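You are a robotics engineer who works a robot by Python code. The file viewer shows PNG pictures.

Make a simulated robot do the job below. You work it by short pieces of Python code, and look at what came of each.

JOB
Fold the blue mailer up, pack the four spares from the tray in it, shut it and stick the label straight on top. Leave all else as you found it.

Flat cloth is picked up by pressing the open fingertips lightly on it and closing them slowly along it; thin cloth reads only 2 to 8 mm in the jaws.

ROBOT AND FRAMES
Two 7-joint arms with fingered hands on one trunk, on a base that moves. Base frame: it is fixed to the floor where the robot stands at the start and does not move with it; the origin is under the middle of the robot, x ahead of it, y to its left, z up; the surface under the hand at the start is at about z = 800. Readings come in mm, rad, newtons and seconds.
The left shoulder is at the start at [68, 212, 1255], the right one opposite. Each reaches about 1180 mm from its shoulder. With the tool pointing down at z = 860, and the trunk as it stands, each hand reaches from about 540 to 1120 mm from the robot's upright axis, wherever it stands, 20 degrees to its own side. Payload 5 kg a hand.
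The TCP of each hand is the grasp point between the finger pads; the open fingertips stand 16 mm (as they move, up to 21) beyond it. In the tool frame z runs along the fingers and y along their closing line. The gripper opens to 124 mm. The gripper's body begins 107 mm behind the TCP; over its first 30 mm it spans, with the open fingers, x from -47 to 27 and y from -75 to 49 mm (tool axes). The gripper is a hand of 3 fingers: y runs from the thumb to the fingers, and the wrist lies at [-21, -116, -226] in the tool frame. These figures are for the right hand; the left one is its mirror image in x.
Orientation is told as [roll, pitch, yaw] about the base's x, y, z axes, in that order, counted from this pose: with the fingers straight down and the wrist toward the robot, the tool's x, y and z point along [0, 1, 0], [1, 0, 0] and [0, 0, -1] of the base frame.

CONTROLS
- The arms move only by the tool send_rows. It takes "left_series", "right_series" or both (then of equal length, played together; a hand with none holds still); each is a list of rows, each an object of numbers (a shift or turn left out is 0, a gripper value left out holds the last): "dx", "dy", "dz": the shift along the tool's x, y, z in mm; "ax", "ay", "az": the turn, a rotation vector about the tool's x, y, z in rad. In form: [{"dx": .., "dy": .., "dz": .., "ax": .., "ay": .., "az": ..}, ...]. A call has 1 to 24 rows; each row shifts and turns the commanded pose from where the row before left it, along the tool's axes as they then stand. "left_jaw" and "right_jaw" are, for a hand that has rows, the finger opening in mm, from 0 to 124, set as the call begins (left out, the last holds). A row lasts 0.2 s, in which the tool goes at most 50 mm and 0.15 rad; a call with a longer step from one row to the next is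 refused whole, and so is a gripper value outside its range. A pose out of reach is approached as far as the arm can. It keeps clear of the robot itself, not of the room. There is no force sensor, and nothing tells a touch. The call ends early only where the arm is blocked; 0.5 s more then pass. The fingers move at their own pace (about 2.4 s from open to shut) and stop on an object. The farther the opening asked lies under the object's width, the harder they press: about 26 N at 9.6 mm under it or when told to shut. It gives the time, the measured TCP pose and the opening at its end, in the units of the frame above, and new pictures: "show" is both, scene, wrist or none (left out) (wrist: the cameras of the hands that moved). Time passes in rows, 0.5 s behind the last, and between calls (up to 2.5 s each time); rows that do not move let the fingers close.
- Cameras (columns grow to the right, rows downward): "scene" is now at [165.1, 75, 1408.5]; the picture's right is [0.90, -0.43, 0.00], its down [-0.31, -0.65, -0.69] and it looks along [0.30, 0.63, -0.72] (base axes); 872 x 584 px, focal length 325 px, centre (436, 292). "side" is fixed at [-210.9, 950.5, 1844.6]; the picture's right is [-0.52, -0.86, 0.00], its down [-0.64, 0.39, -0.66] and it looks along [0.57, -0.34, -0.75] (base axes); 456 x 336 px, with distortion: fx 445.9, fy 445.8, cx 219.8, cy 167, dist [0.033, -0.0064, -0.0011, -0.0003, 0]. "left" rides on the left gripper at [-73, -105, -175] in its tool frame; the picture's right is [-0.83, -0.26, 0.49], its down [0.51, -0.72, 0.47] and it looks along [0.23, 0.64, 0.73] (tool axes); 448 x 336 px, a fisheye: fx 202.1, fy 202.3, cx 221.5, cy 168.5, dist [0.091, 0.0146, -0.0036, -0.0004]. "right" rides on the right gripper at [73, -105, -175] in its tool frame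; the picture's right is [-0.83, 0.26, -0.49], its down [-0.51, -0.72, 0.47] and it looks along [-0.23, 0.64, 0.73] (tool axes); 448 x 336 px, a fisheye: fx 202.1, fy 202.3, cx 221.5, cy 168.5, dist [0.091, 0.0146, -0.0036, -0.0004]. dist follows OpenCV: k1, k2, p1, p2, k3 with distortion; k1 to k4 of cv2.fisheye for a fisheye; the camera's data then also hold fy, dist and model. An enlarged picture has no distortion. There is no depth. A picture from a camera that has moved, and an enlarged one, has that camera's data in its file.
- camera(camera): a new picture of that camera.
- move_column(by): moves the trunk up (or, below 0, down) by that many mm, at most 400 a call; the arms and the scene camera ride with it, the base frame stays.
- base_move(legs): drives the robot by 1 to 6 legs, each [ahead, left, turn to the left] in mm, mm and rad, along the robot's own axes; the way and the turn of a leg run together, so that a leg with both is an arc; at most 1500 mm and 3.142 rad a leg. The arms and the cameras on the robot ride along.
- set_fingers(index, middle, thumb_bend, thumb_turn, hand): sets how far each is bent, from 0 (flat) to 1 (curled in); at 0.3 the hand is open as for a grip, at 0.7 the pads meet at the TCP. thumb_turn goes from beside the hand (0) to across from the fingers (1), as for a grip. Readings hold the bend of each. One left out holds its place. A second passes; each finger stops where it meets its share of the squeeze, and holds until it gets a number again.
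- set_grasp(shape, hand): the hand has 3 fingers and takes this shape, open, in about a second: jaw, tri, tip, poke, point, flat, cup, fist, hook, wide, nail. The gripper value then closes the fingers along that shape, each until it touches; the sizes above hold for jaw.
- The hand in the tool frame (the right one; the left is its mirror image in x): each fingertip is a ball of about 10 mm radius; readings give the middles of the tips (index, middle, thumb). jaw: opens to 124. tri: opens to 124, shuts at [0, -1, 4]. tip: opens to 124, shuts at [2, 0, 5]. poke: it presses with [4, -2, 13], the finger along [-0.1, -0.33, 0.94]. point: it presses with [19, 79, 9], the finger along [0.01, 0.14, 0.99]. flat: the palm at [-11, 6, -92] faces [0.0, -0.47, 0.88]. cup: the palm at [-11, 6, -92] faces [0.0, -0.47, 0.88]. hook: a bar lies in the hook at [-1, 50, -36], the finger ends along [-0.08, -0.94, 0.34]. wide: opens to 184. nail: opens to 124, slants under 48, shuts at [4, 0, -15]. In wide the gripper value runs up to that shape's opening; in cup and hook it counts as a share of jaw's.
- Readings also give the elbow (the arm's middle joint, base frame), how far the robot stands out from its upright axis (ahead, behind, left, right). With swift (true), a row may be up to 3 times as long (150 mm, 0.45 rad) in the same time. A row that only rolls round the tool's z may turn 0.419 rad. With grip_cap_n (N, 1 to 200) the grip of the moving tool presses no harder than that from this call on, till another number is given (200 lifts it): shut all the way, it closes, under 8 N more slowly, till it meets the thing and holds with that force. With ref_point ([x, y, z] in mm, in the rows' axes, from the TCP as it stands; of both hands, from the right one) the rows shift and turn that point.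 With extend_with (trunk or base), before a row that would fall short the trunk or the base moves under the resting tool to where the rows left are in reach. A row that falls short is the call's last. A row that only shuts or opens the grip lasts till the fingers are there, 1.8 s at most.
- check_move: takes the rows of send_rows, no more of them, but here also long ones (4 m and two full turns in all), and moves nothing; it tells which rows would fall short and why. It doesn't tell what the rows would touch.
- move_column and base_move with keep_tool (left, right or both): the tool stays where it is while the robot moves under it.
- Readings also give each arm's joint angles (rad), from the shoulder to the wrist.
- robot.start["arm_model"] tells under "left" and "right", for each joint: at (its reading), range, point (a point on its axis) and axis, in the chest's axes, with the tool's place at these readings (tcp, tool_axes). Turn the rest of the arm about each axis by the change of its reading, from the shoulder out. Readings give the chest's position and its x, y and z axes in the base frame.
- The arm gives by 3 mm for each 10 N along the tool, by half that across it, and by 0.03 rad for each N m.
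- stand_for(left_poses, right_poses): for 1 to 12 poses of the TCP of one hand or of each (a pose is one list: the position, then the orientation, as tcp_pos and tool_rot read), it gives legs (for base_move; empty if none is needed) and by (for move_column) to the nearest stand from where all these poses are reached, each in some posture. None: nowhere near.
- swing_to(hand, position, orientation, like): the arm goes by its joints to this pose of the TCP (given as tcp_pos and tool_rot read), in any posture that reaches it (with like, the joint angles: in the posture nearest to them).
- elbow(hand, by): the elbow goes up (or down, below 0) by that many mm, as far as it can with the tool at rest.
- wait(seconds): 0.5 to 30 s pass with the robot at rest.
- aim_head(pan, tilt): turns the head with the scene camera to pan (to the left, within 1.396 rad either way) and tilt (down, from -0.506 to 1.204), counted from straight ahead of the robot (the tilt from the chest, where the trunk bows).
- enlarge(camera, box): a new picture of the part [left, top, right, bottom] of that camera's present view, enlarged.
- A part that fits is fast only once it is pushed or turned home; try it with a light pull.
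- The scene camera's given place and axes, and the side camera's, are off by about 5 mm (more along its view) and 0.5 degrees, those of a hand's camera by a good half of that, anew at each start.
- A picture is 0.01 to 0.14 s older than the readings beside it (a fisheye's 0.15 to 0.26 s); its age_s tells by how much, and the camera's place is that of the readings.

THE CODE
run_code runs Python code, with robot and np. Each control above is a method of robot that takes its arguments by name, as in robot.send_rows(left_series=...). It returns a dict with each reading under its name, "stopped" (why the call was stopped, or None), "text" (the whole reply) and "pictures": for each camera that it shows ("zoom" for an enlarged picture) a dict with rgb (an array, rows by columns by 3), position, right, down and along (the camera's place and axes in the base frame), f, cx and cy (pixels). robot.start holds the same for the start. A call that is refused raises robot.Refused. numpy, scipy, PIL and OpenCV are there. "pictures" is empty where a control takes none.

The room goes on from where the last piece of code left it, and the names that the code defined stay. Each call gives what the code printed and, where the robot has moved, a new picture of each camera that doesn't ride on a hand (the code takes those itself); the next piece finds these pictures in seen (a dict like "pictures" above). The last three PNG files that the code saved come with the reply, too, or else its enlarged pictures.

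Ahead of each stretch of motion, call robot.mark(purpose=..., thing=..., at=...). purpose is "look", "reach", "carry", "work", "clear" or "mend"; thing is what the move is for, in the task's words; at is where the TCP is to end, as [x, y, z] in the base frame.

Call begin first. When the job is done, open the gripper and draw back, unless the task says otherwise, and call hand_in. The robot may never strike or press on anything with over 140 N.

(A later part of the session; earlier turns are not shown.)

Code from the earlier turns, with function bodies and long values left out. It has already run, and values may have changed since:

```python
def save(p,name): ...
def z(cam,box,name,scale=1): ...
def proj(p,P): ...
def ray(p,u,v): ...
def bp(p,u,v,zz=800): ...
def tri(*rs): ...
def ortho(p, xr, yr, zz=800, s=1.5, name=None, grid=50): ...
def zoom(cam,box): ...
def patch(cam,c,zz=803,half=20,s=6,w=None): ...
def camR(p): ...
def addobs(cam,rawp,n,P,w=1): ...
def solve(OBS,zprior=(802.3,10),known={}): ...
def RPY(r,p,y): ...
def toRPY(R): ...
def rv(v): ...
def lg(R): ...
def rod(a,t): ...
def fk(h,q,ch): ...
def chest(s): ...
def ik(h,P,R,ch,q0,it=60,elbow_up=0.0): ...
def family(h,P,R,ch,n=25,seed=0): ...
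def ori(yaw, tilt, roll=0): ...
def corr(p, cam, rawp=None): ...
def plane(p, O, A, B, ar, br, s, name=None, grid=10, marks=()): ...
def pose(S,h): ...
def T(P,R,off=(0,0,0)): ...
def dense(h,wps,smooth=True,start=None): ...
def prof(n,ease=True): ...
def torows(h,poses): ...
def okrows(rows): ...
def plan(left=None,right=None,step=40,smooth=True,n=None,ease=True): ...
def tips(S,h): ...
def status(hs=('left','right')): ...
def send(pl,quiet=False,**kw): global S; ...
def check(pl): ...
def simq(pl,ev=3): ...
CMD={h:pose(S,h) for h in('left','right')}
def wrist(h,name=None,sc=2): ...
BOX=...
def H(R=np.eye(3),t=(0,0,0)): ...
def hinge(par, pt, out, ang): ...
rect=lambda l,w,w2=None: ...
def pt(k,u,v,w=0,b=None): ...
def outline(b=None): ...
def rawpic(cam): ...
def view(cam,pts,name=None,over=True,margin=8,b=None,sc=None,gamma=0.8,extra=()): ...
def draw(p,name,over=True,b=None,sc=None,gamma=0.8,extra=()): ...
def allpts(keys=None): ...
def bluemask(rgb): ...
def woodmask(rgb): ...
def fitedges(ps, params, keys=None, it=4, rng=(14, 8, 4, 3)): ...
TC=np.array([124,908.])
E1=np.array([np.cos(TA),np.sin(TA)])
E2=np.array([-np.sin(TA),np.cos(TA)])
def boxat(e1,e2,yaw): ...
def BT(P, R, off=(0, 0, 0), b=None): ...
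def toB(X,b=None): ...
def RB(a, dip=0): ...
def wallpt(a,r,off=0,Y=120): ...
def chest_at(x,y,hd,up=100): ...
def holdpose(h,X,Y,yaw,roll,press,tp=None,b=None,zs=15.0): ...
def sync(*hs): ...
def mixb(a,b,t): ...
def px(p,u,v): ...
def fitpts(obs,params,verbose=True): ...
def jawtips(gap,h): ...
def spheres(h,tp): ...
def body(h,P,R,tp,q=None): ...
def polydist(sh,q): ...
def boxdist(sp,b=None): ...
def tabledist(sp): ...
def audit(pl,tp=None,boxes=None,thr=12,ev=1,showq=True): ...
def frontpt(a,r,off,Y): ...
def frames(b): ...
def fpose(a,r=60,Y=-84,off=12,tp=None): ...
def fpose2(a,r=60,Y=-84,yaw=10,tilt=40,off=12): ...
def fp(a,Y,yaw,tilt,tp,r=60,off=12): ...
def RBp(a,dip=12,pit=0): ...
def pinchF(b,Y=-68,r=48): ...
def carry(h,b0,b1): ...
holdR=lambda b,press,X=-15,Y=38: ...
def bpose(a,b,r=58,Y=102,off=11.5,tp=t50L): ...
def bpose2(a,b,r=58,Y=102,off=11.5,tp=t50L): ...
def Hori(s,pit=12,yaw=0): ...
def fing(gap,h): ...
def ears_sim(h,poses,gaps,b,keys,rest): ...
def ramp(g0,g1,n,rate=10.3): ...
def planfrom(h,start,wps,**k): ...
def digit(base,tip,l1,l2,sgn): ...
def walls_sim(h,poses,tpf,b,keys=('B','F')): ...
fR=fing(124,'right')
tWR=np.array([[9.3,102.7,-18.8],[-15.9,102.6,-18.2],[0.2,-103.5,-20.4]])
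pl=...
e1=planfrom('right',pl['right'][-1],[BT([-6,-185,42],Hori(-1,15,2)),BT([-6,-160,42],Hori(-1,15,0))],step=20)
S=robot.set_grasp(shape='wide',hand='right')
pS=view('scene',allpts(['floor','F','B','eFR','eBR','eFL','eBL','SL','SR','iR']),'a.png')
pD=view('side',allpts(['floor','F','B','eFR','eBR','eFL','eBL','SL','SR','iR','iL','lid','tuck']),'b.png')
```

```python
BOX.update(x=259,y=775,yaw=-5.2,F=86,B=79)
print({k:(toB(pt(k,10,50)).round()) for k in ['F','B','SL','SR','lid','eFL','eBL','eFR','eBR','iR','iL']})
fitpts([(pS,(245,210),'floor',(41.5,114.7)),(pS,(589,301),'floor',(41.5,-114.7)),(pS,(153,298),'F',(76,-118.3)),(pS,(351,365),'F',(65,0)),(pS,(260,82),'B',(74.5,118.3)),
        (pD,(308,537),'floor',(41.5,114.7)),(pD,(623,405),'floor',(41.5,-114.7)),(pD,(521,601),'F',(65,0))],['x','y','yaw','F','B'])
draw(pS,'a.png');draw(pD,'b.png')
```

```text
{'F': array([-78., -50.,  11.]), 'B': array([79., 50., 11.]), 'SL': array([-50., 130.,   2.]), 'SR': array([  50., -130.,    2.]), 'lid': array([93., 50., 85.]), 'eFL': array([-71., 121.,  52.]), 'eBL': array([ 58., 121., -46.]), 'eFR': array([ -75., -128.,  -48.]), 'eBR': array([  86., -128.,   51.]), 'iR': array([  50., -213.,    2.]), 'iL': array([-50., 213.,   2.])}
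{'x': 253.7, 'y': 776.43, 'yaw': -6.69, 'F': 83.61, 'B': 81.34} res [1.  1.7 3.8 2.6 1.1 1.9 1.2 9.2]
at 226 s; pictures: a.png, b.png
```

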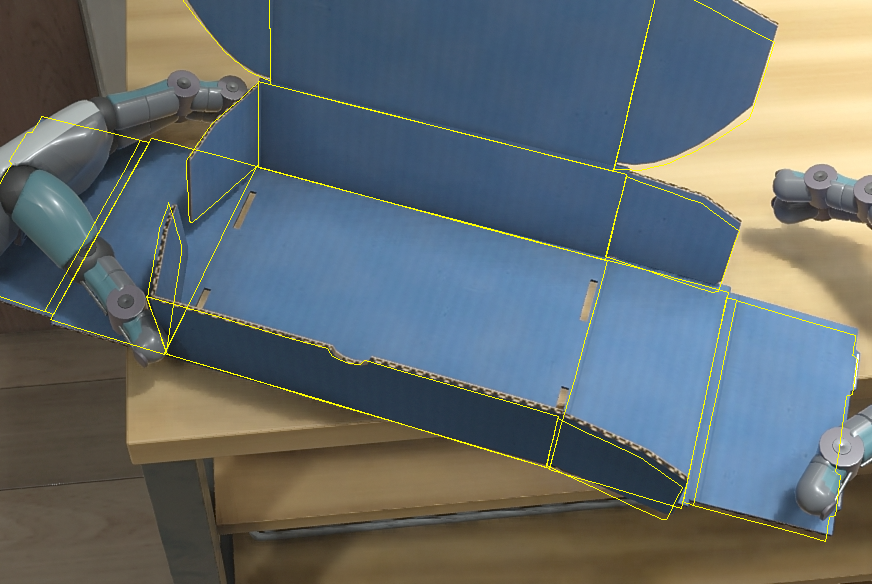

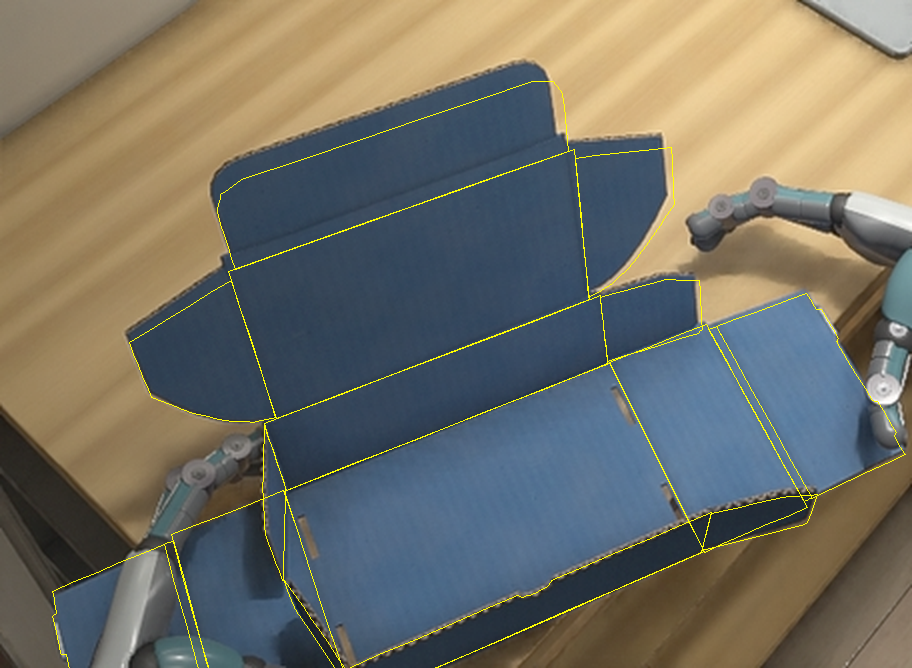

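```python
fitpts([(pS,(245,210),'floor',(41.5,114.7)),(pS,(589,301),'floor',(41.5,-114.7)),(pS,(153,298),'F',(76,-118.3)),(pS,(351,365),'F',(65,0)),(pS,(260,82),'B',(74.5,118.3)),
        (pD,(308,537),'floor',(41.5,114.7)),(pD,(623,405),'floor',(41.5,-114.7)),(pS,(857,328),'iR',(73.5,71)),(pS,(833,535),'iR',(73.5,-71)),(pD,(807,292),'iR',(73.5,71)),(pD,(55,595),'iL',(73.5,-71)),
        (pD,(222,256),'lid',(150,110)),(pD,(565,134),'lid',(150,-110)),(pS,(741,222),'eBR',(72.3,59)),(pS,(688,481),'eFR',(72.3,-59)),(pD,(694,276),'eBR',(72.3,59)),(pD,(815,490),'eFR',(72.3,-59))],['x','y','yaw','F','B','eBR','eFR'])
draw(pS,'a.png');draw(pD,'b.png')
print(toB(tips(S,'left')).round(),toB(tips(S,'right')).round())
print((np.array([BOX['x'],BOX['y']])-TC)@E1,(np.array([BOX['x'],BOX['y']])-TC)@E2)
```

```text
{'x': 253.48, 'y': 775.23, 'yaw': -5.94, 'F': 84.4, 'B': 77.64, 'eBR': 5.06, 'eFR': -8.77} res [0.6 0.4 1.8 1.2 2.2 0.8 0.3 1.6 1.8 2.4 1.1 1.  0.4 0.8 0.5 2.  2.6]
[[ 98. 124.  45.]
 [ 98. 126.  21.]
 [-89. 122.  38.]] [[ 122. -213.   60.]
 [ 123. -220.   37.]
 [ -76. -254.   52.]]
82.69454813230057 -165.99564756099664
at 226 s; pictures: a.png, b.png
```

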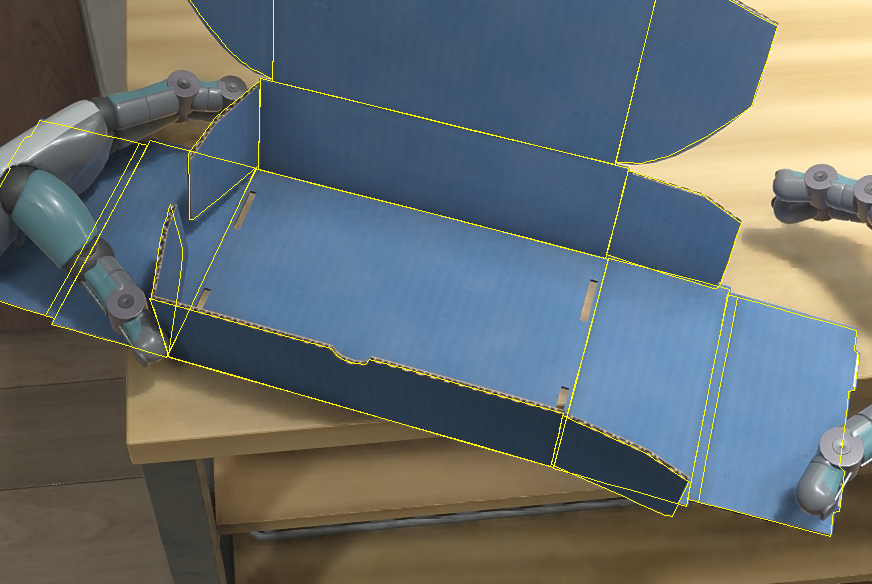

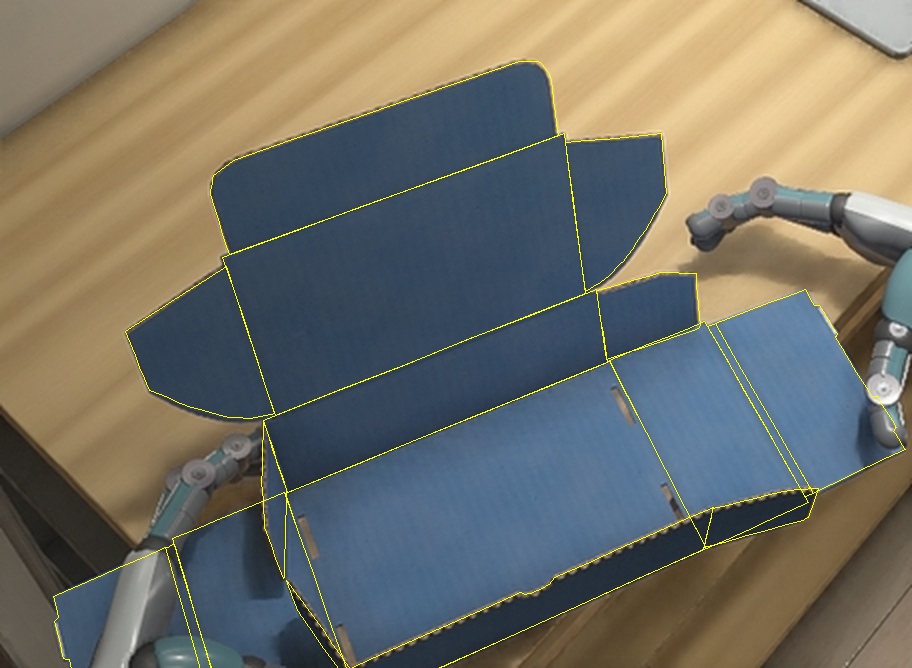

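```python
_jt=jawtips
def jawtips(gap,h):
    t=_jt(gap,h)
    if gap>110:
        dz=np.interp(gap,[110,124,145,167,184],[0,-0.8,-6.5,-15,-22.5]); t[:,2]+=dz
    return t
e1=plan(right=[BT([-3,-190,42],Hori(-1,15,2)),BT([-5,-163,42],Hori(-1,15,0))],step=22)['right']
for P,R in e1:
    sp=body('right',P,R,jawtips(184,'right')); print(toB(P).round(),[(k,round(d,1),l) for k,(d,l) in boxdist(sp).items() if d<10],tabledist(sp))
gaps=np.maximum(184-10.3*np.arange(1,15),42)
Ys=np.interp(gaps,[42,60,80,100,124,150,184],[-150,-163,-171,-175,-176,-171,-163])
Xs=np.interp(gaps,[42,124,184],[1,0,-5])
e2=[BT([x,y,42],Hori(-1,15,0)) for x,y in zip(Xs,Ys)]
e3=planfrom('right',e2[-1],[BT([1,-92,42],Hori(-1,15,0))],step=12)
b1=ears_sim('right',e2+e3,list(gaps)+[42]*len(e3),dict(BOX,F=88,B=84),['eFR','eBR'],{'eFR':-9,'eBR':5})
```

```text
[  13. -211.   44.] [] (np.float64(23.014228096887678), 'middle')
[  -1. -196.   42.] [] (np.float64(21.234546088673824), 'middle')
[  -4. -175.   42.] [('eFR', np.float64(2.9), 'thumb'), ('eBR', np.float64(1.8), 'index')] (np.float64(21.02275625964853), 'middle')
[  -5. -163.   42.] [('eFR', np.float64(-2.0), 'thumb'), ('eBR', np.float64(-3.0), 'index')] (np.float64(21.02275625964853), 'middle')
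0 g174 eFR -4 (thumb d1 u82 w-10); eBR 7 (index d1 u77 w-12) [] 
1 g163 eFR 1 (thumb d0 u79 w-11); eBR 10 (index d1 u75 w-13) [] 
2 g153 eFR 6 (thumb d0 u77 w-12); eBR 13 (index d1 u74 w-13) [] 
3 g143 eFR 12 (thumb d1 u75 w-14); eBR 16 (index d0 u73 w-12) [] 
4 g132 eFR 16 (thumb d0 u75 w-13); eBR 20 (index d1 u51 w-12) [] 
5 g122 eFR 20 (thumb d0 u65 w-13); eBR 25 (index d1 u51 w-12) [] 
6 g112 eFR 25 (thumb d0 u54 w-12); eBR 30 (index d0 u52 w-12) [] 
7 g102 eFR 31 (thumb d1 u55 w-13); eBR 35 (index d1 u53 w-12) [] 
8 g91 eFR 36 (thumb d0 u55 w-13); eBR 40 (index d0 u54 w-11) [] 
9 g81 eFR 42 (thumb d1 u56 w-13); eBR 46 (index d1 u54 w-12) [] 
10 g71 eFR 48 (thumb d0 u55 w-12); eBR 52 (index d0 u54 w-11) [] 
11 g60 eFR 55 (thumb d0 u56 w-13); eBR 59 (index d1 u55 w-12) [] 
12 g50 eFR 64 (thumb d0 u54 w-12); eBR 68 (index d0 u54 w-12) [] 
13 g42 eFR 72 (thumb d1 u54 w-13); eBR 75 (index d0 u54 w-11) [] 
14 g42 eFR 80 (thumb d0 u51 w-12); eBR 84 (index d1 u51 w-12) [] 
15 g42 eFR 97 (thumb d0 u47 w-12); eBR 101 (index d1 u48 w-12) [] 
16 g42 eFR 115 (thumb d1 u47 w-13); eBR 117 (index d1 u50 w-12) [] 
17 g42 eFR 129 (thumb d1 u51 w-13); eBR 130 (index d1 u55 w-12) [] 
18 g42 eFR 134 (thumb d0 u55 w-12); eBR 135 (index d1 u58 w-12) []
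at 226 s; pictures: none, as the robot has not moved
```

```python
ok=send({'right':e1},quiet=True)
robot.mark(purpose='work',thing='right ears of the blue mailer',at=e2[-1][0].round().tolist())
if ok: ok=send({'right':e2},right_jaw=42,grip_cap_n=15)
pS=view('scene',allpts(['floor','F','B','eFR','eBR','eFL','eBL','SL','SR','iR']),'a.png')
pD=view('side',allpts(['floor','F','B','eFR','eBR','eFL','eBL','SL','SR','iR','iL','lid','tuck']),'b.png')
print(toB(tips(S,'left')).round(),toB(tips(S,'right')).round())
```

```text
right P [237.6 624.  842.2] err [-1.4 -1.9 -0.3] [-0.2 -0.4  0. ] gap 122.4 bend [0.33, 0.33, 0.38, 0.98] elb [-260.4, 176.4, 985.2] 
   tips [[307.2, 621.7, 849.8], [304.2, 618.6, 827.0], [168.9, 631.8, 841.7]] tool [[8.1, 69.5, 2.9], [-14.8, 66.7, 5.5], [0.2, -69.1, 0.7]] 
   q [-0.03, 0.684, -0.319, 1.843, 1.957, -0.171, -0.028]
[[ 96. 122.  46.]
 [ 98. 126.  22.]
 [-89. 121.  38.]] [[  69. -147.   49.]
 [  67. -151.   27.]
 [ -69. -151.   41.]]
at 233 s; pictures: scene, side, a.png, b.png
```

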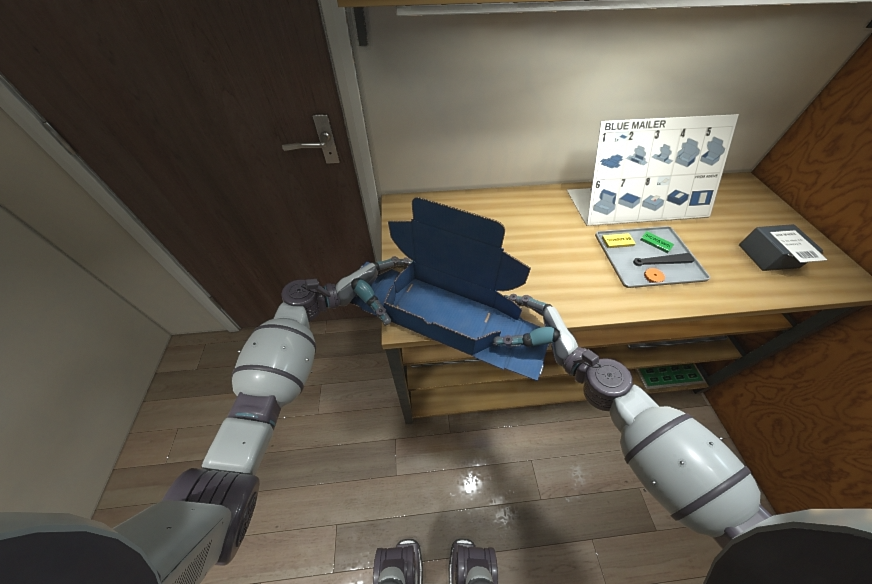

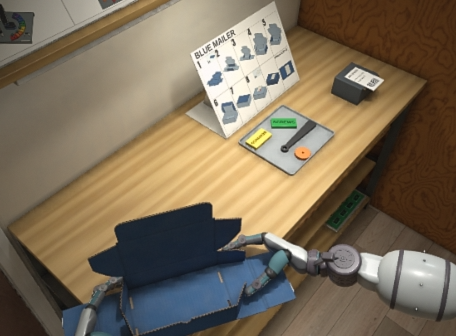

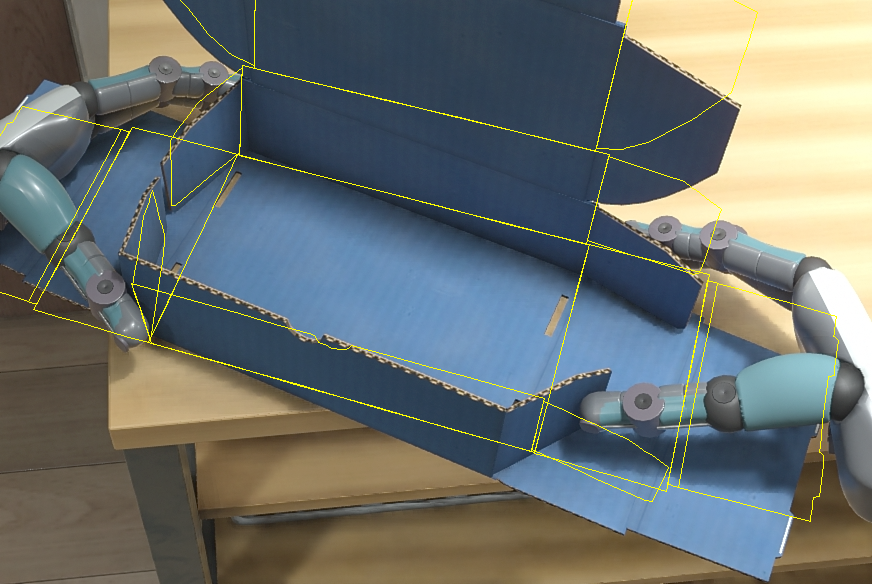

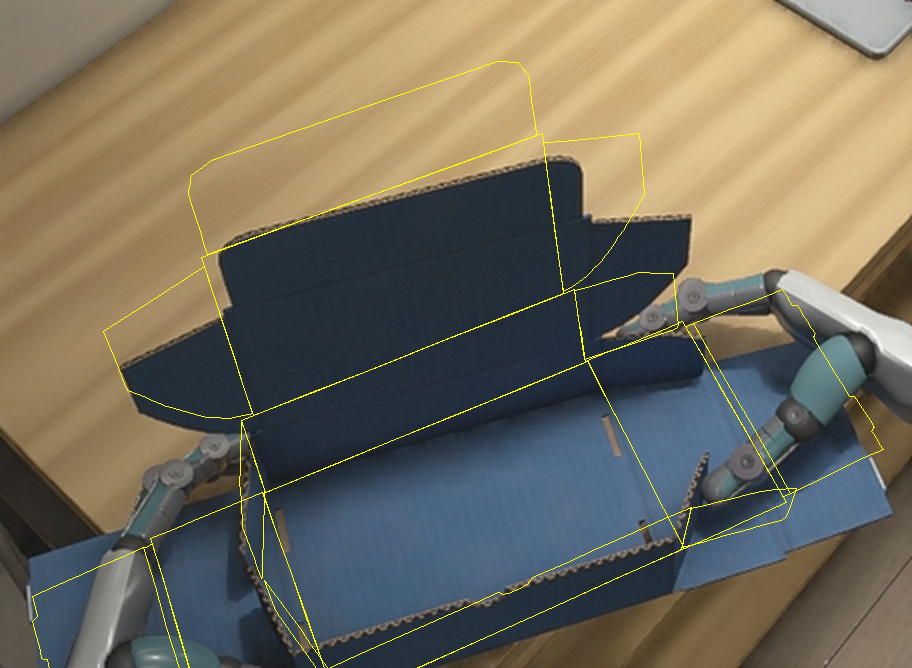

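```python
BOX.update(yaw=-13,F=90,B=90,eFR=60,eBR=10)
fitpts([(pS,(229,189),'floor',(41.5,114.7)),(pS,(556,316),'floor',(41.5,-114.7)),(pS,(121,254),'F',(76,-118.3)),(pS,(508,409),'F',(76,118.3)),(pS,(238,82),'B',(74.5,118.3)),(pS,(597,203),'B',(74.5,-118.3)),
        (pD,(283,530),'floor',(41.5,114.7)),(pD,(611,435),'floor',(41.5,-114.7)),(pS,(771,580),'iR',(73.5,-71)),(pD,(891,515),'iR',(73.5,-71)),(pD,(30,558),'iL',(73.5,-71)),
        (pD,(226,308),'lid',(150,110)),(pD,(591,215),'lid',(150,-110)),(pS,(701,285),'eBR',(72.3,59)),(pS,(611,371),'eFR',(72.3,-59)),(pD,(701,340),'eBR',(72.3,59)),(pD,(708,453),'eFR',(72.3,-59)),
        (pS,(162,162),'eBL',(72.3,-59)),(pS,(159,179),'eFL',(72.3,59))],['x','y','yaw','F','B','eBR','eFR','eBL','eFL','lid'])
draw(pS,'a.png');draw(pD,'b.png')
print(toB(tips(S,'left')).round(),toB(tips(S,'right')).round())
print((np.array([BOX['x'],BOX['y']])-TC)@E1,(np.array([BOX['x'],BOX['y']])-TC)@E2)
for h in ('left','right'):
    sp=body(h,*pose(S,h),S[h+'_fingertips']); print(h,[(k,round(d,1),l) for k,(d,l) in boxdist(sp).items() if d<10])
pR=view('right',allpts(['eFR','eBR','SR']),'c.png',over=False,margin=25)
```

```text
{'x': 245.67, 'y': 783.42, 'yaw': -13.1, 'F': 92.28, 'B': 91.31, 'eBR': 13.16, 'eFR': 53.43, 'eBL': 74.68, 'eFL': 77.9, 'lid': 0.33} res [1.5 0.3 1.8 0.9 2.7 1.5 0.4 0.8 2.4 1.9 1.3 1.2 0.9 0.7 1.2 4.1 2.3 0.6 0.8]
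[[ 89. 126.  46.]
 [ 91. 131.  22.]
 [-94. 103.  38.]] [[  97. -144.   49.]
 [  94. -147.   27.]
 [ -40. -165.   41.]]
77.76206212263229 -155.81022750267675
left [('F', np.float64(1.7), 'thumb'), ('B', np.float64(4.3), 'index'), ('eFL', np.float64(1.7), 'thumb'), ('eBL', np.float64(4.3), 'index'), ('iL', np.float64(8.4), 'wrist')]
right [('eFR', np.float64(4.5), 'thumb')]
at 233 s; pictures: a.png, b.png, c.png
```

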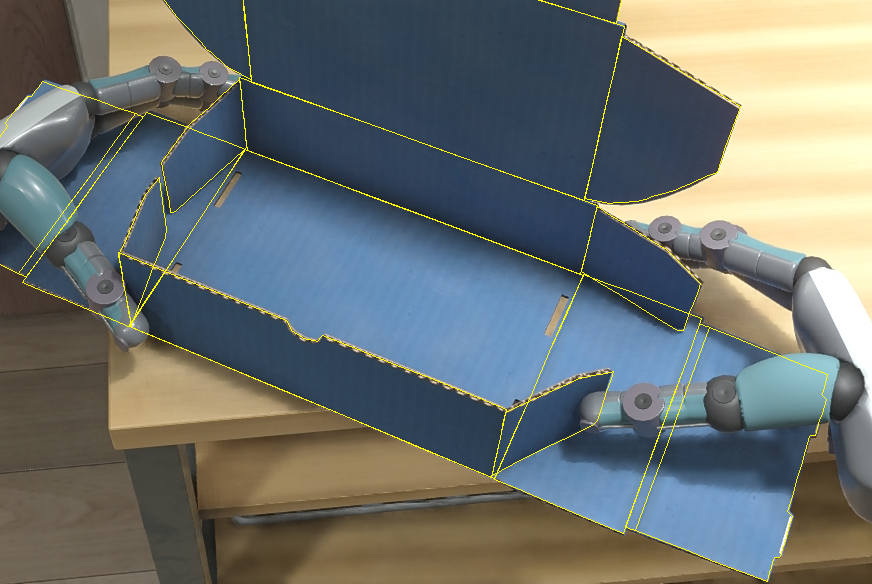

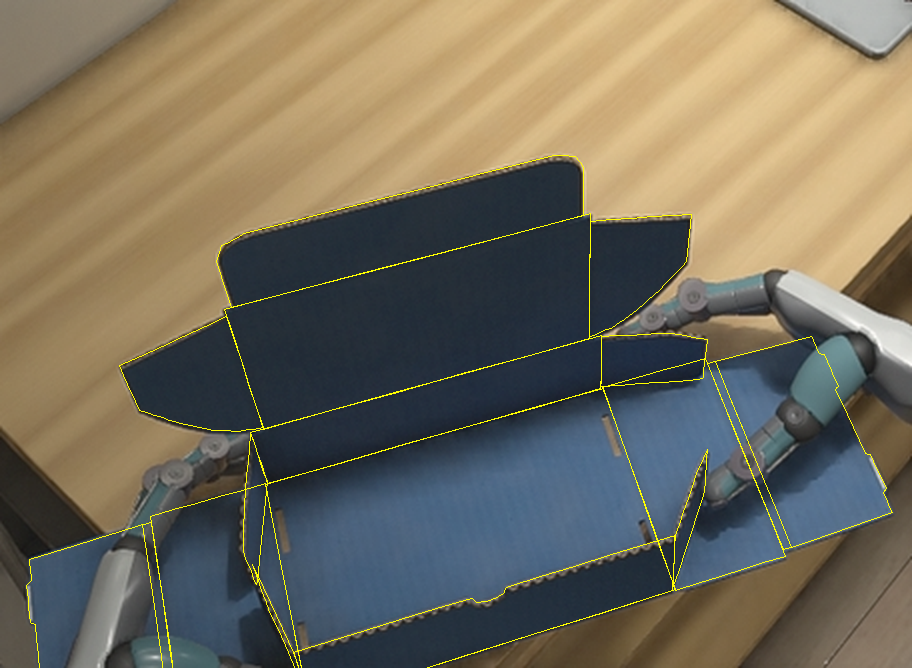

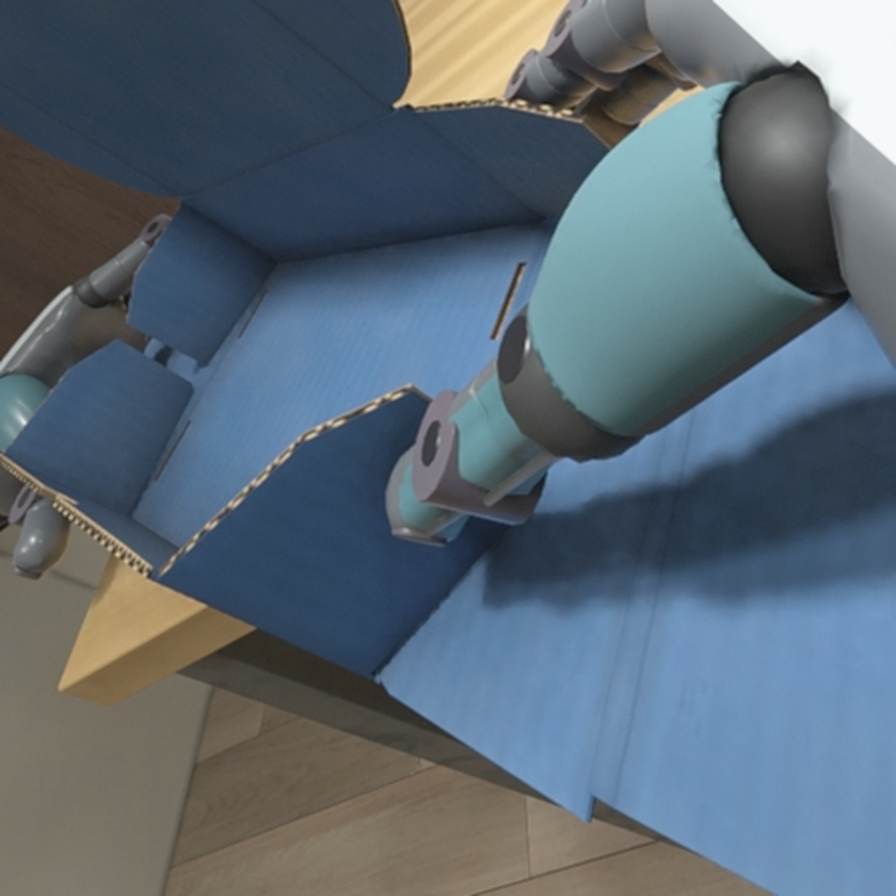

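```python
print(S['text'][:1500])
S=robot.wait(seconds=0.5); status()
ex=list(tips(S,'right'))+list(tips(S,'left'))
pS2=view('scene',allpts(['eFR','eBR','SR']),'a.png',extra=ex,margin=15)
pD2=view('side',allpts(['eFR','eBR','SR']),'b.png',extra=ex,margin=15)
```

```text
t: 231.7
left_tcp_pos: [270.5, 886.3, 835.9]
left_tool_rot: [-1.37, 0.005, -0.084]
left_finger_gap: 166.6
left_shape: wide
left_bend: [0.21, 0.21, 0.0, 1.0]
left_fingertips: [[-9.2, 90.4, -9.6], [15.4, 92.6, -8.6], [0.1, -94.1, -11.3]]
left_joint angles: [0.403, 0.288, -0.138, 1.318, 1.731, -1.147, -0.117]
left_elbow: [-255.4, 1044.2, 922.6]
right_tcp_pos: [237.6, 624.0, 842.2]
right_tool_rot: [1.307, -0.008, -0.103]
right_finger_gap: 122.4
right_shape: wide
right_bend: [0.33, 0.33, 0.38, 0.98]
right_fingertips: [[8.1, 69.5, 2.9], [-14.8, 66.7, 5.5], [0.2, -69.1, 0.7]]
right_joint angles: [-0.03, 0.684, -0.319, 1.843, 1.957, -0.171, -0.028]
right_elbow: [-260.4, 176.4, 985.2]
right joints allow a turn about the tool's z of: [0.0, -3.142]
trunk travel left (down, up): [-548.0, 15.0]
robot x, y, heading: [-335.7, 676.6, 0.212]
stands out: [760.0, 260.0, 426.0, 600.0]
chest position: [-336.3, 676.1, 1367.9]
chest axes: [[0.9615, 0.2036, -0.1844], [-0.2071, 0.9783, 0.0], [0.1804, 0.0382, 0.9829]]
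head pan, tilt: [0.0, 0.922]
left P [270.5 886.1 836. ] err [-0.9 -0.   0.5] [-0.4  0.3  0.3] gap 166.2 bend [0.21, 0.21, 0.0, 1.0] elb [-254.8, 1042.9, 921.5] 
   tips [[362.5, 886.9, 845.9], [363.7, 889.6, 822.3], [175.1, 905.6, 838.6]] tool [[-8.3, 91.6, -10.6], [15.4, 92.6, -8.6], [0.1, -96.7, -11.5]] 
   q [0.405, 0.288, -0.14, 1.316, 1.731, -1.15, -0.117]
right P [237.5 624.  842.1] err [-1.5 -1.9 -0.4] [-0.2 -0.4 -0.1] gap 102.3 bend [0.39, 0.41, 0.36, 0.98] elb [-260.4, 176.4, 985.2] 
   tips [[295.1, 626.2, 848.6], [292.4, 618.7, 827.1], [177.2, 634.5, 840.4]] tool [[8.0, 57.1, 6.4], [-14.8, 55.0, 4.5], [-0.1, -61.1, 4.3]] 
   q [-0.03, 0.684, -0.319, 1.843, 1.957, -0.169, -0.028]
at 233 s; pictures: scene, side, a.png, b.png
```

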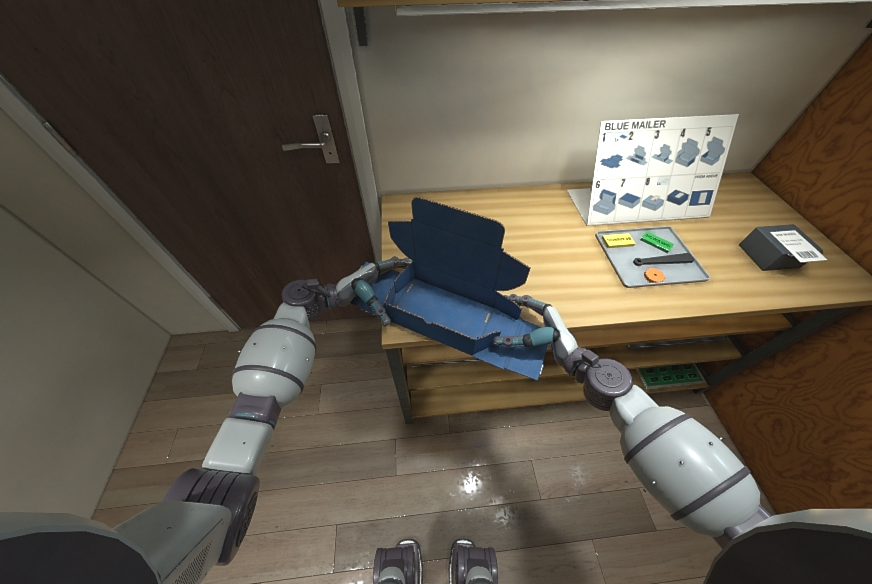

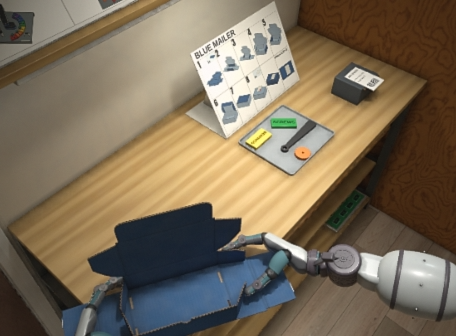

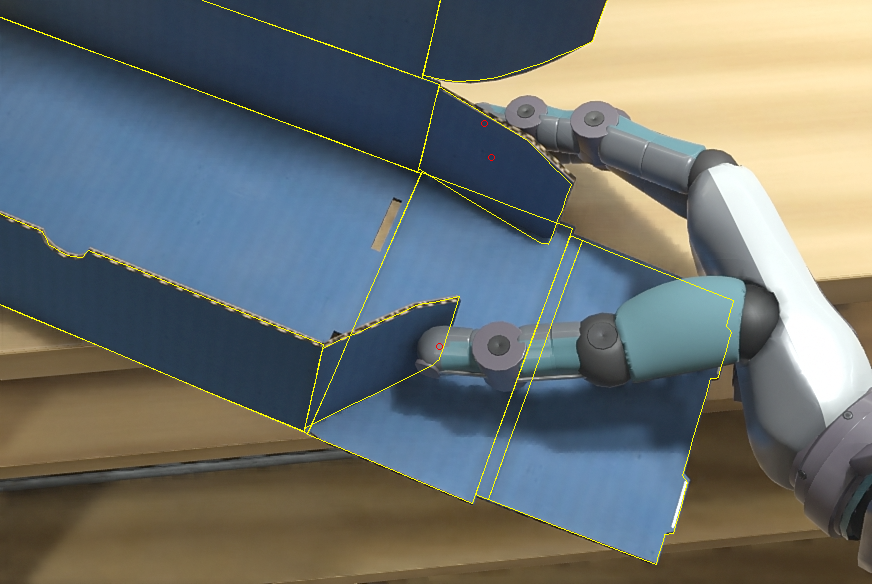

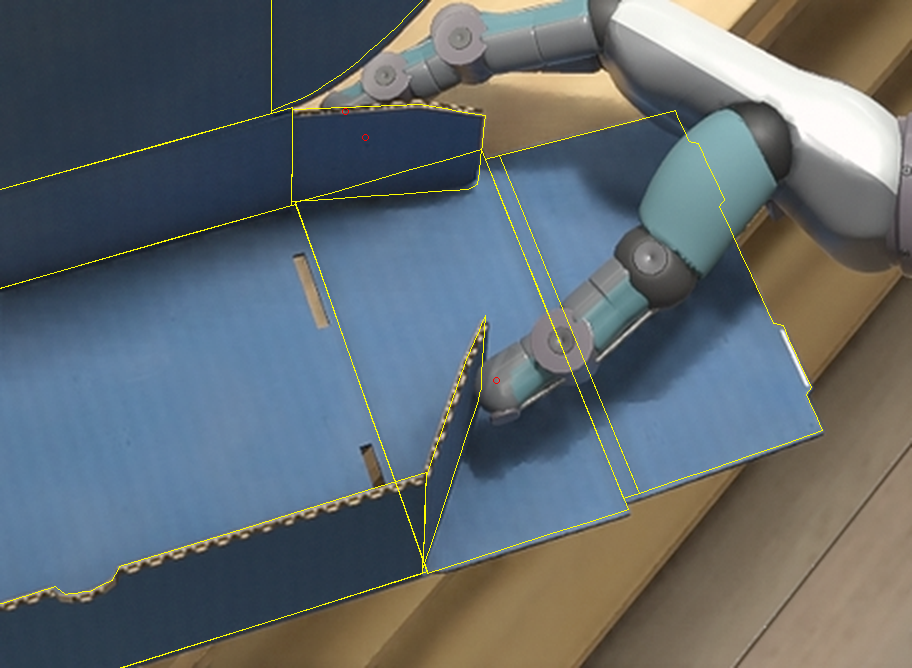

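```python
S=robot.wait(seconds=1.0); print(S['t']); status()
for h in ('left','right'):
    sp=body(h,*pose(S,h),S[h+'_fingertips']); print(h,toB(tips(S,h)).round(),[(k,round(d,1),l) for k,(d,l) in boxdist(sp).items() if d<10])
pL=view('left',allpts(['eFL','eBL','SL']),'c.png',over=False,margin=25)
pS2=view('scene',allpts(['eFL','eBL','SL']),'a.png',over=False,margin=10)
```

```text
234.4
left P [270.5 886.2 836. ] err [-0.9  0.1  0.5] [-0.4  0.3  0.3] gap 166.7 bend [0.21, 0.21, 0.0, 1.0] elb [-256.5, 1041.8, 923.3] 
   tips [[362.5, 887.0, 845.9], [363.7, 889.7, 822.3], [174.8, 907.6, 839.7]] tool [[-8.3, 91.6, -10.6], [15.4, 92.6, -8.6], [-0.6, -97.2, -13.5]] 
   q [0.405, 0.288, -0.14, 1.318, 1.731, -1.148, -0.117]
right P [237.6 624.  842.2] err [-1.4 -1.9 -0.3] [-0.2 -0.4  0. ] gap 103.6 bend [0.39, 0.41, 0.34, 0.98] elb [-260.0, 177.2, 986.8] 
   tips [[295.2, 626.4, 848.7], [291.2, 619.2, 827.4], [177.5, 634.8, 840.7]] tool [[8.0, 57.1, 6.4], [-14.5, 53.7, 4.7], [0.2, -60.9, 4.7]] 
   q [-0.028, 0.684, -0.319, 1.843, 1.957, -0.169, -0.028]
left [[ 90. 127.  45.]
 [ 91. 130.  22.]
 [-97. 105.  39.]] [('F', np.float64(5.0), 'thumb'), ('B', np.float64(5.8), 'index'), ('eFL', np.float64(5.0), 'thumb'), ('eBL', np.float64(5.8), 'index'), ('iL', np.float64(8.7), 'wrist')]
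right [[  84. -142.   48.]
 [  82. -150.   27.]
 [ -33. -160.   40.]] [('eFR', np.float64(-4.0), 'thumb'), ('eBR', np.float64(0.9), 'middle')]
at 234 s; pictures: scene, side, c.png, a.png
```

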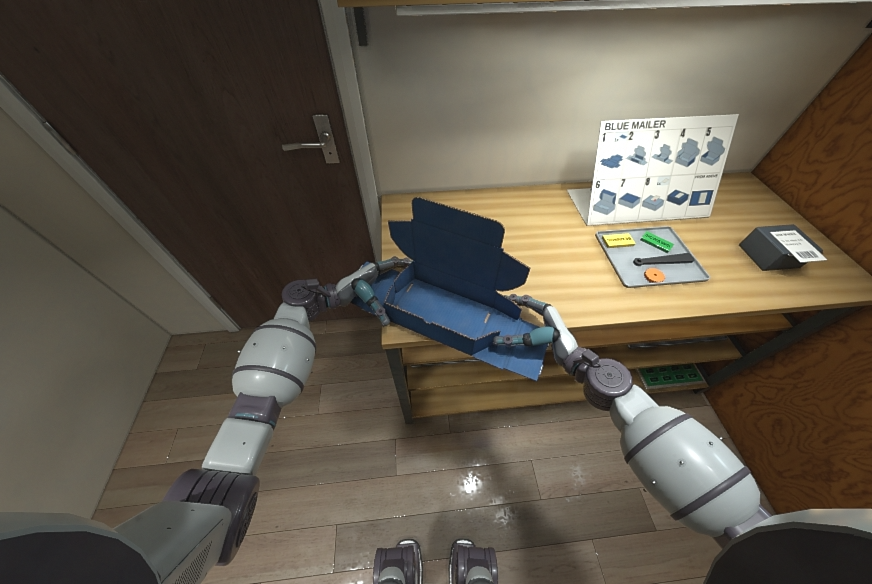

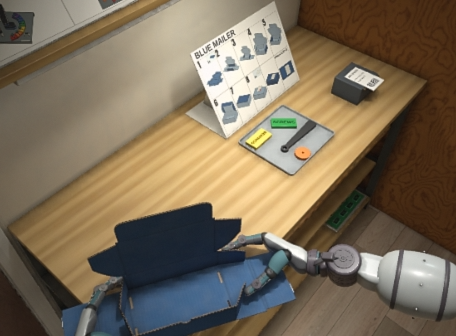

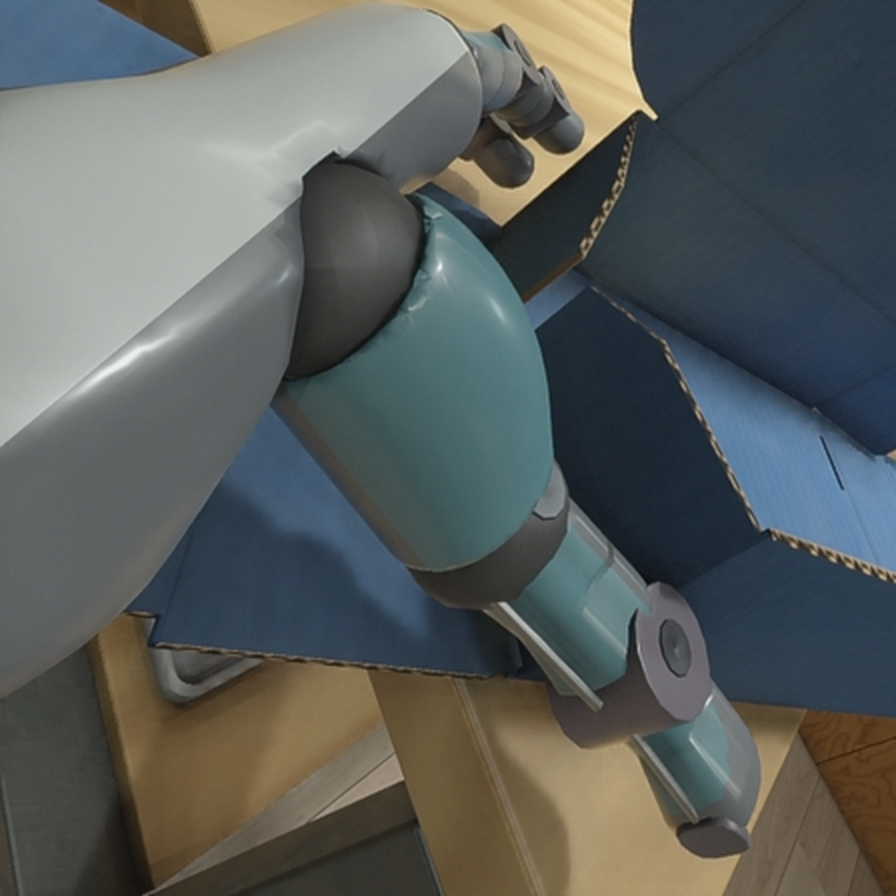

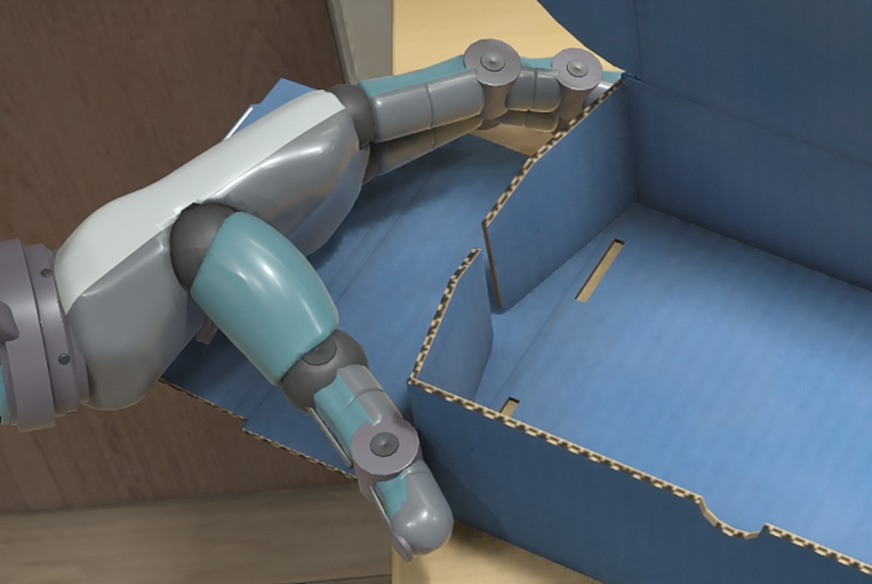

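```python
def earpose(aF,rF,aB,rB,z=41,pit=15,s=-1,b=None):
    aF,aB=np.radians([aF,aB]); h='right' if s<0 else 'left'
    t=np.array([-78+rF*np.sin(aF)-11.5*np.cos(aF),119+rF*np.cos(aF)+11.5*np.sin(aF)]); f=np.array([78-rB*np.sin(aB)+11.5*np.cos(aB),119+rB*np.cos(aB)+11.5*np.sin(aB)])
    d=f-t; gap=np.linalg.norm(d)-20; yaw=-np.degrees(np.arctan2(d[1],d[0])); m=(t+f)/2
    return BT([m[0],s*m[1],z],Hori(s,pit,yaw),[0,0,4],b),gap,yaw
for a in [(50,55,10,62),(55,54,35,59),(60,53,60,54),(75,50,75,51),(90,48,90,48),(133,52,133,52)]:
    p,g,y=earpose(*a); print(a,toB(p[0]).round(),round(g),round(y),[(k,round(d,1),l) for k,(d,l) in boxdist(body('right',*p,jawtips(g,'right')),dict(BOX,eFR=a[0],eBR=a[2],F=90,B=90)).items() if d<6])
pl=plan(left=[BT([-3,97,35],Hori(1,12,0))],step=8)
print(toB(CMD['left'][0]).round(),len(pl['left'])); audit(pl,thr=6)
```

```text
(50, 55, 10, 62) [  17. -176.   42.] 103 -9 [('eFR', np.float64(1.6), 'thumb'), ('eBR', np.float64(1.2), 'index')]
(55, 54, 35, 59) [   6. -170.   42.] 75 -9 [('eFR', np.float64(1.5), 'thumb'), ('eBR', np.float64(0.3), 'index')]
(60, 53, 60, 54) [  -0. -160.   42.] 55 0 [('eFR', np.float64(1.5), 'thumb'), ('eBR', np.float64(-1.0), 'index')]
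(75, 50, 75, 51) [  -0. -147.   42.] 44 0 [('eFR', np.float64(1.3), 'thumb'), ('eBR', np.float64(-1.5), 'index')]
(90, 48, 90, 48) [   0. -134.   42.] 40 0 [('eFR', np.float64(1.0), 'thumb'), ('eBR', np.float64(-1.8), 'index')]
(133, 52, 133, 52) [  0. -96.  42.] 44 0 [('eFR', np.float64(-0.5), 'thumb'), ('eBR', np.float64(-1.9), 'index')]
[  2. 106.  35.] 6
0 l F 5 thumb; l B 5 index; l eFL 5 thumb; l eBL 5 index
1 l F 5 thumb; l B 4 index; l eFL 5 thumb; l eBL 4 index
2 l F 6 thumb; l B 2 index; l eFL 6 thumb; l eBL 2 index
3 l B -0 index; l eBL -0 index
4 l B -1 middle; l eBL -1 middle
5 l B -2 middle; l eBL -2 middle
left q end [ 0.47  0.3  -0.18  1.24  1.76 -1.27 -0.17] min margin 0.69 j 2 elb [-228. 1052.  933.]
at 234 s; pictures: none, as the robot has not moved
```

```python
pl=plan(left=[BT([-1,97,35],Hori(1,12,0))],step=14)
robot.mark(purpose='mend',thing='hold on the blue mailer',at=pl['left'][-1][0].round().tolist())
ok=send(pl,quiet=True)
pA,gA,_=earpose(50,55,10,62)
pl=plan(right=[pA],step=14); pl['right']=[CMD['right']]+pl['right']
robot.mark(purpose='mend',thing='right ears of the blue mailer',at=pA[0].round().tolist())
if ok: ok=send(pl,right_jaw=110,grip_cap_n=200)
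def look(keys=('floor','F','B','eFR','eBR','eFL','eBL','SL','SR','iR'),keys2=('floor','F','B','eFR','eBR','eFL','eBL','SL','SR','iR','iL','lid','tuck'),over=True):
    global pS,pD
    ex=list(tips(S,'right'))+list(tips(S,'left'))
    pS=view('scene',allpts(keys),'a.png',extra=ex,over=over); pD=view('side',allpts(keys2),'b.png',extra=ex,over=over)
    print('L',toB(tips(S,'left')).round().tolist(),'R',toB(tips(S,'right')).round().tolist())
look()
```

```text
right P [221.5 606.4 843.2] err [-0.8 -1.3  0.7] [-0.  -0.4 -0. ] gap 105.8 bend [0.37, 0.38, 0.36, 0.98] elb [-276.7, 148.9, 1014.1] 
   tips [[280.8, 591.7, 849.9], [276.5, 584.4, 827.8], [166.5, 631.8, 842.0]] tool [[8.3, 60.5, 6.6], [-15.2, 59.1, 4.2], [0.0, -60.5, 3.1]] 
   q [-0.093, 0.759, -0.45, 1.96, 2.021, 0.284, -0.038]
L [[91.0, 106.0, 46.0], [91.0, 108.0, 22.0], [-98.0, 109.0, 40.0]] R [[78.0, -179.0, 49.0], [75.0, -187.0, 27.0], [-43.0, -166.0, 42.0]]
at 238 s; pictures: scene, side, a.png, b.png
```

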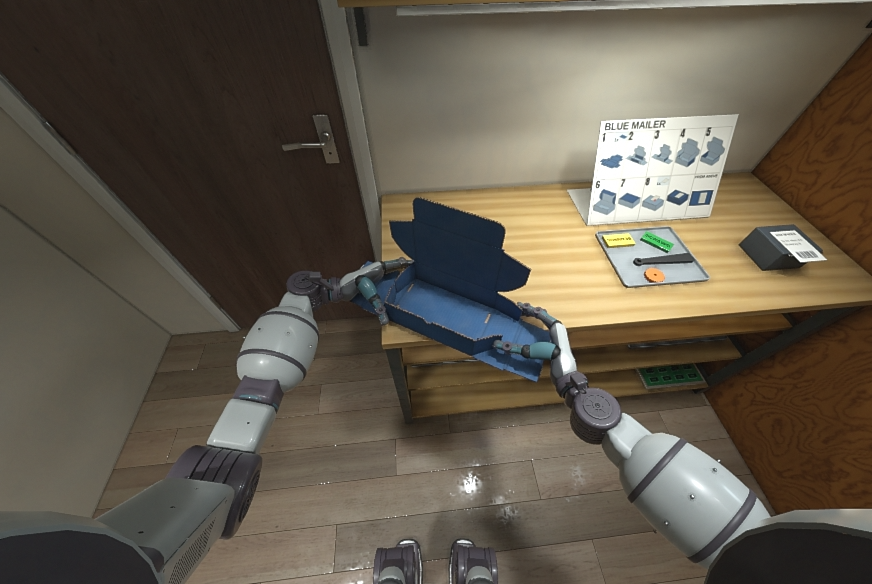

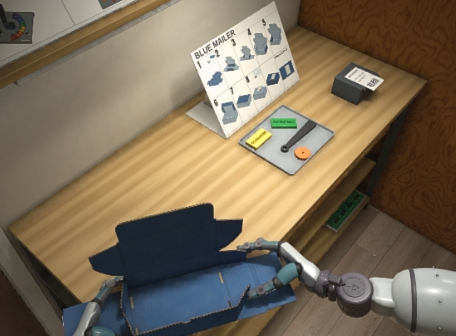

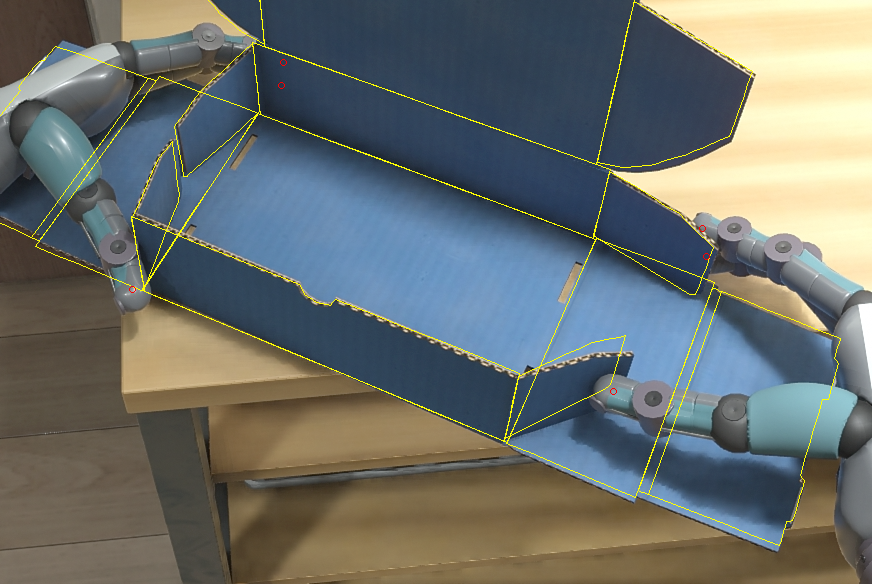

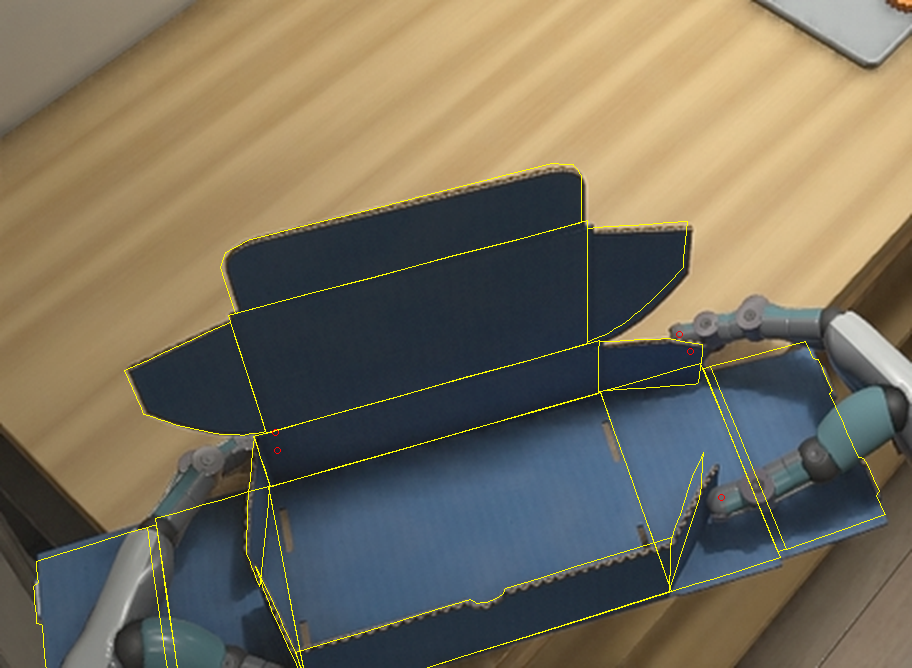

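```python
BOX.update(x=BOX['x']-0.3,y=BOX['y']-1.0,yaw=-13.4,eFR=45)
seq=[(47,55,17,59),(49,55,26,58),(52,54,35,57),(56,54,45,56),(60,53,57,54),(68,52,68,52),(78,50,78,50),(88,48,88,48)]
ps=[earpose(*a) for a in seq]; print([(toB(p[0][0]).round().tolist(),round(p[1]),round(p[2])) for p in ps]); print(okrows(torows('right',[p[0] for p in ps])))
robot.mark(purpose='work',thing='right ears of the blue mailer',at=ps[-1][0][0].round().tolist())
ok=send({'right':[p[0] for p in ps]},right_jaw=42)
look()
```

```text
[([13.0, -176.0, 42.0], 98, -7), ([9.0, -174.0, 42.0], 88, -7), ([6.0, -171.0, 42.0], 78, -6), ([3.0, -167.0, 42.0], 67, -5), ([0.0, -161.0, 42.0], 57, -2), ([0.0, -153.0, 42.0], 48, 0), ([-0.0, -145.0, 42.0], 43, 0), ([0.0, -136.0, 42.0], 41, 0)]
True
right P [212.  647.9 844.5] err [-1.8 -2.2  2. ] [ 0.  -0.3 -0.3] gap 39.6 bend [0.61, 0.59, 0.56, 1.0] elb [-249.3, 153.6, 1009.6] 
   tips [[237.8, 647.3, 851.3], [239.7, 641.7, 828.6], [186.7, 656.3, 843.5]] tool [[7.9, 25.2, 3.6], [-15.4, 28.3, 4.6], [-0.3, -26.6, 2.3]] 
   q [-0.016, 0.768, -0.52, 1.937, 1.997, 0.178, -0.019]
L [[91.0, 106.0, 46.0], [90.0, 110.0, 22.0], [-102.0, 112.0, 39.0]] R [[24.0, -133.0, 51.0], [27.0, -138.0, 28.0], [-28.0, -136.0, 43.0]]
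at 240 s; pictures: scene, side, a.png, b.png
```

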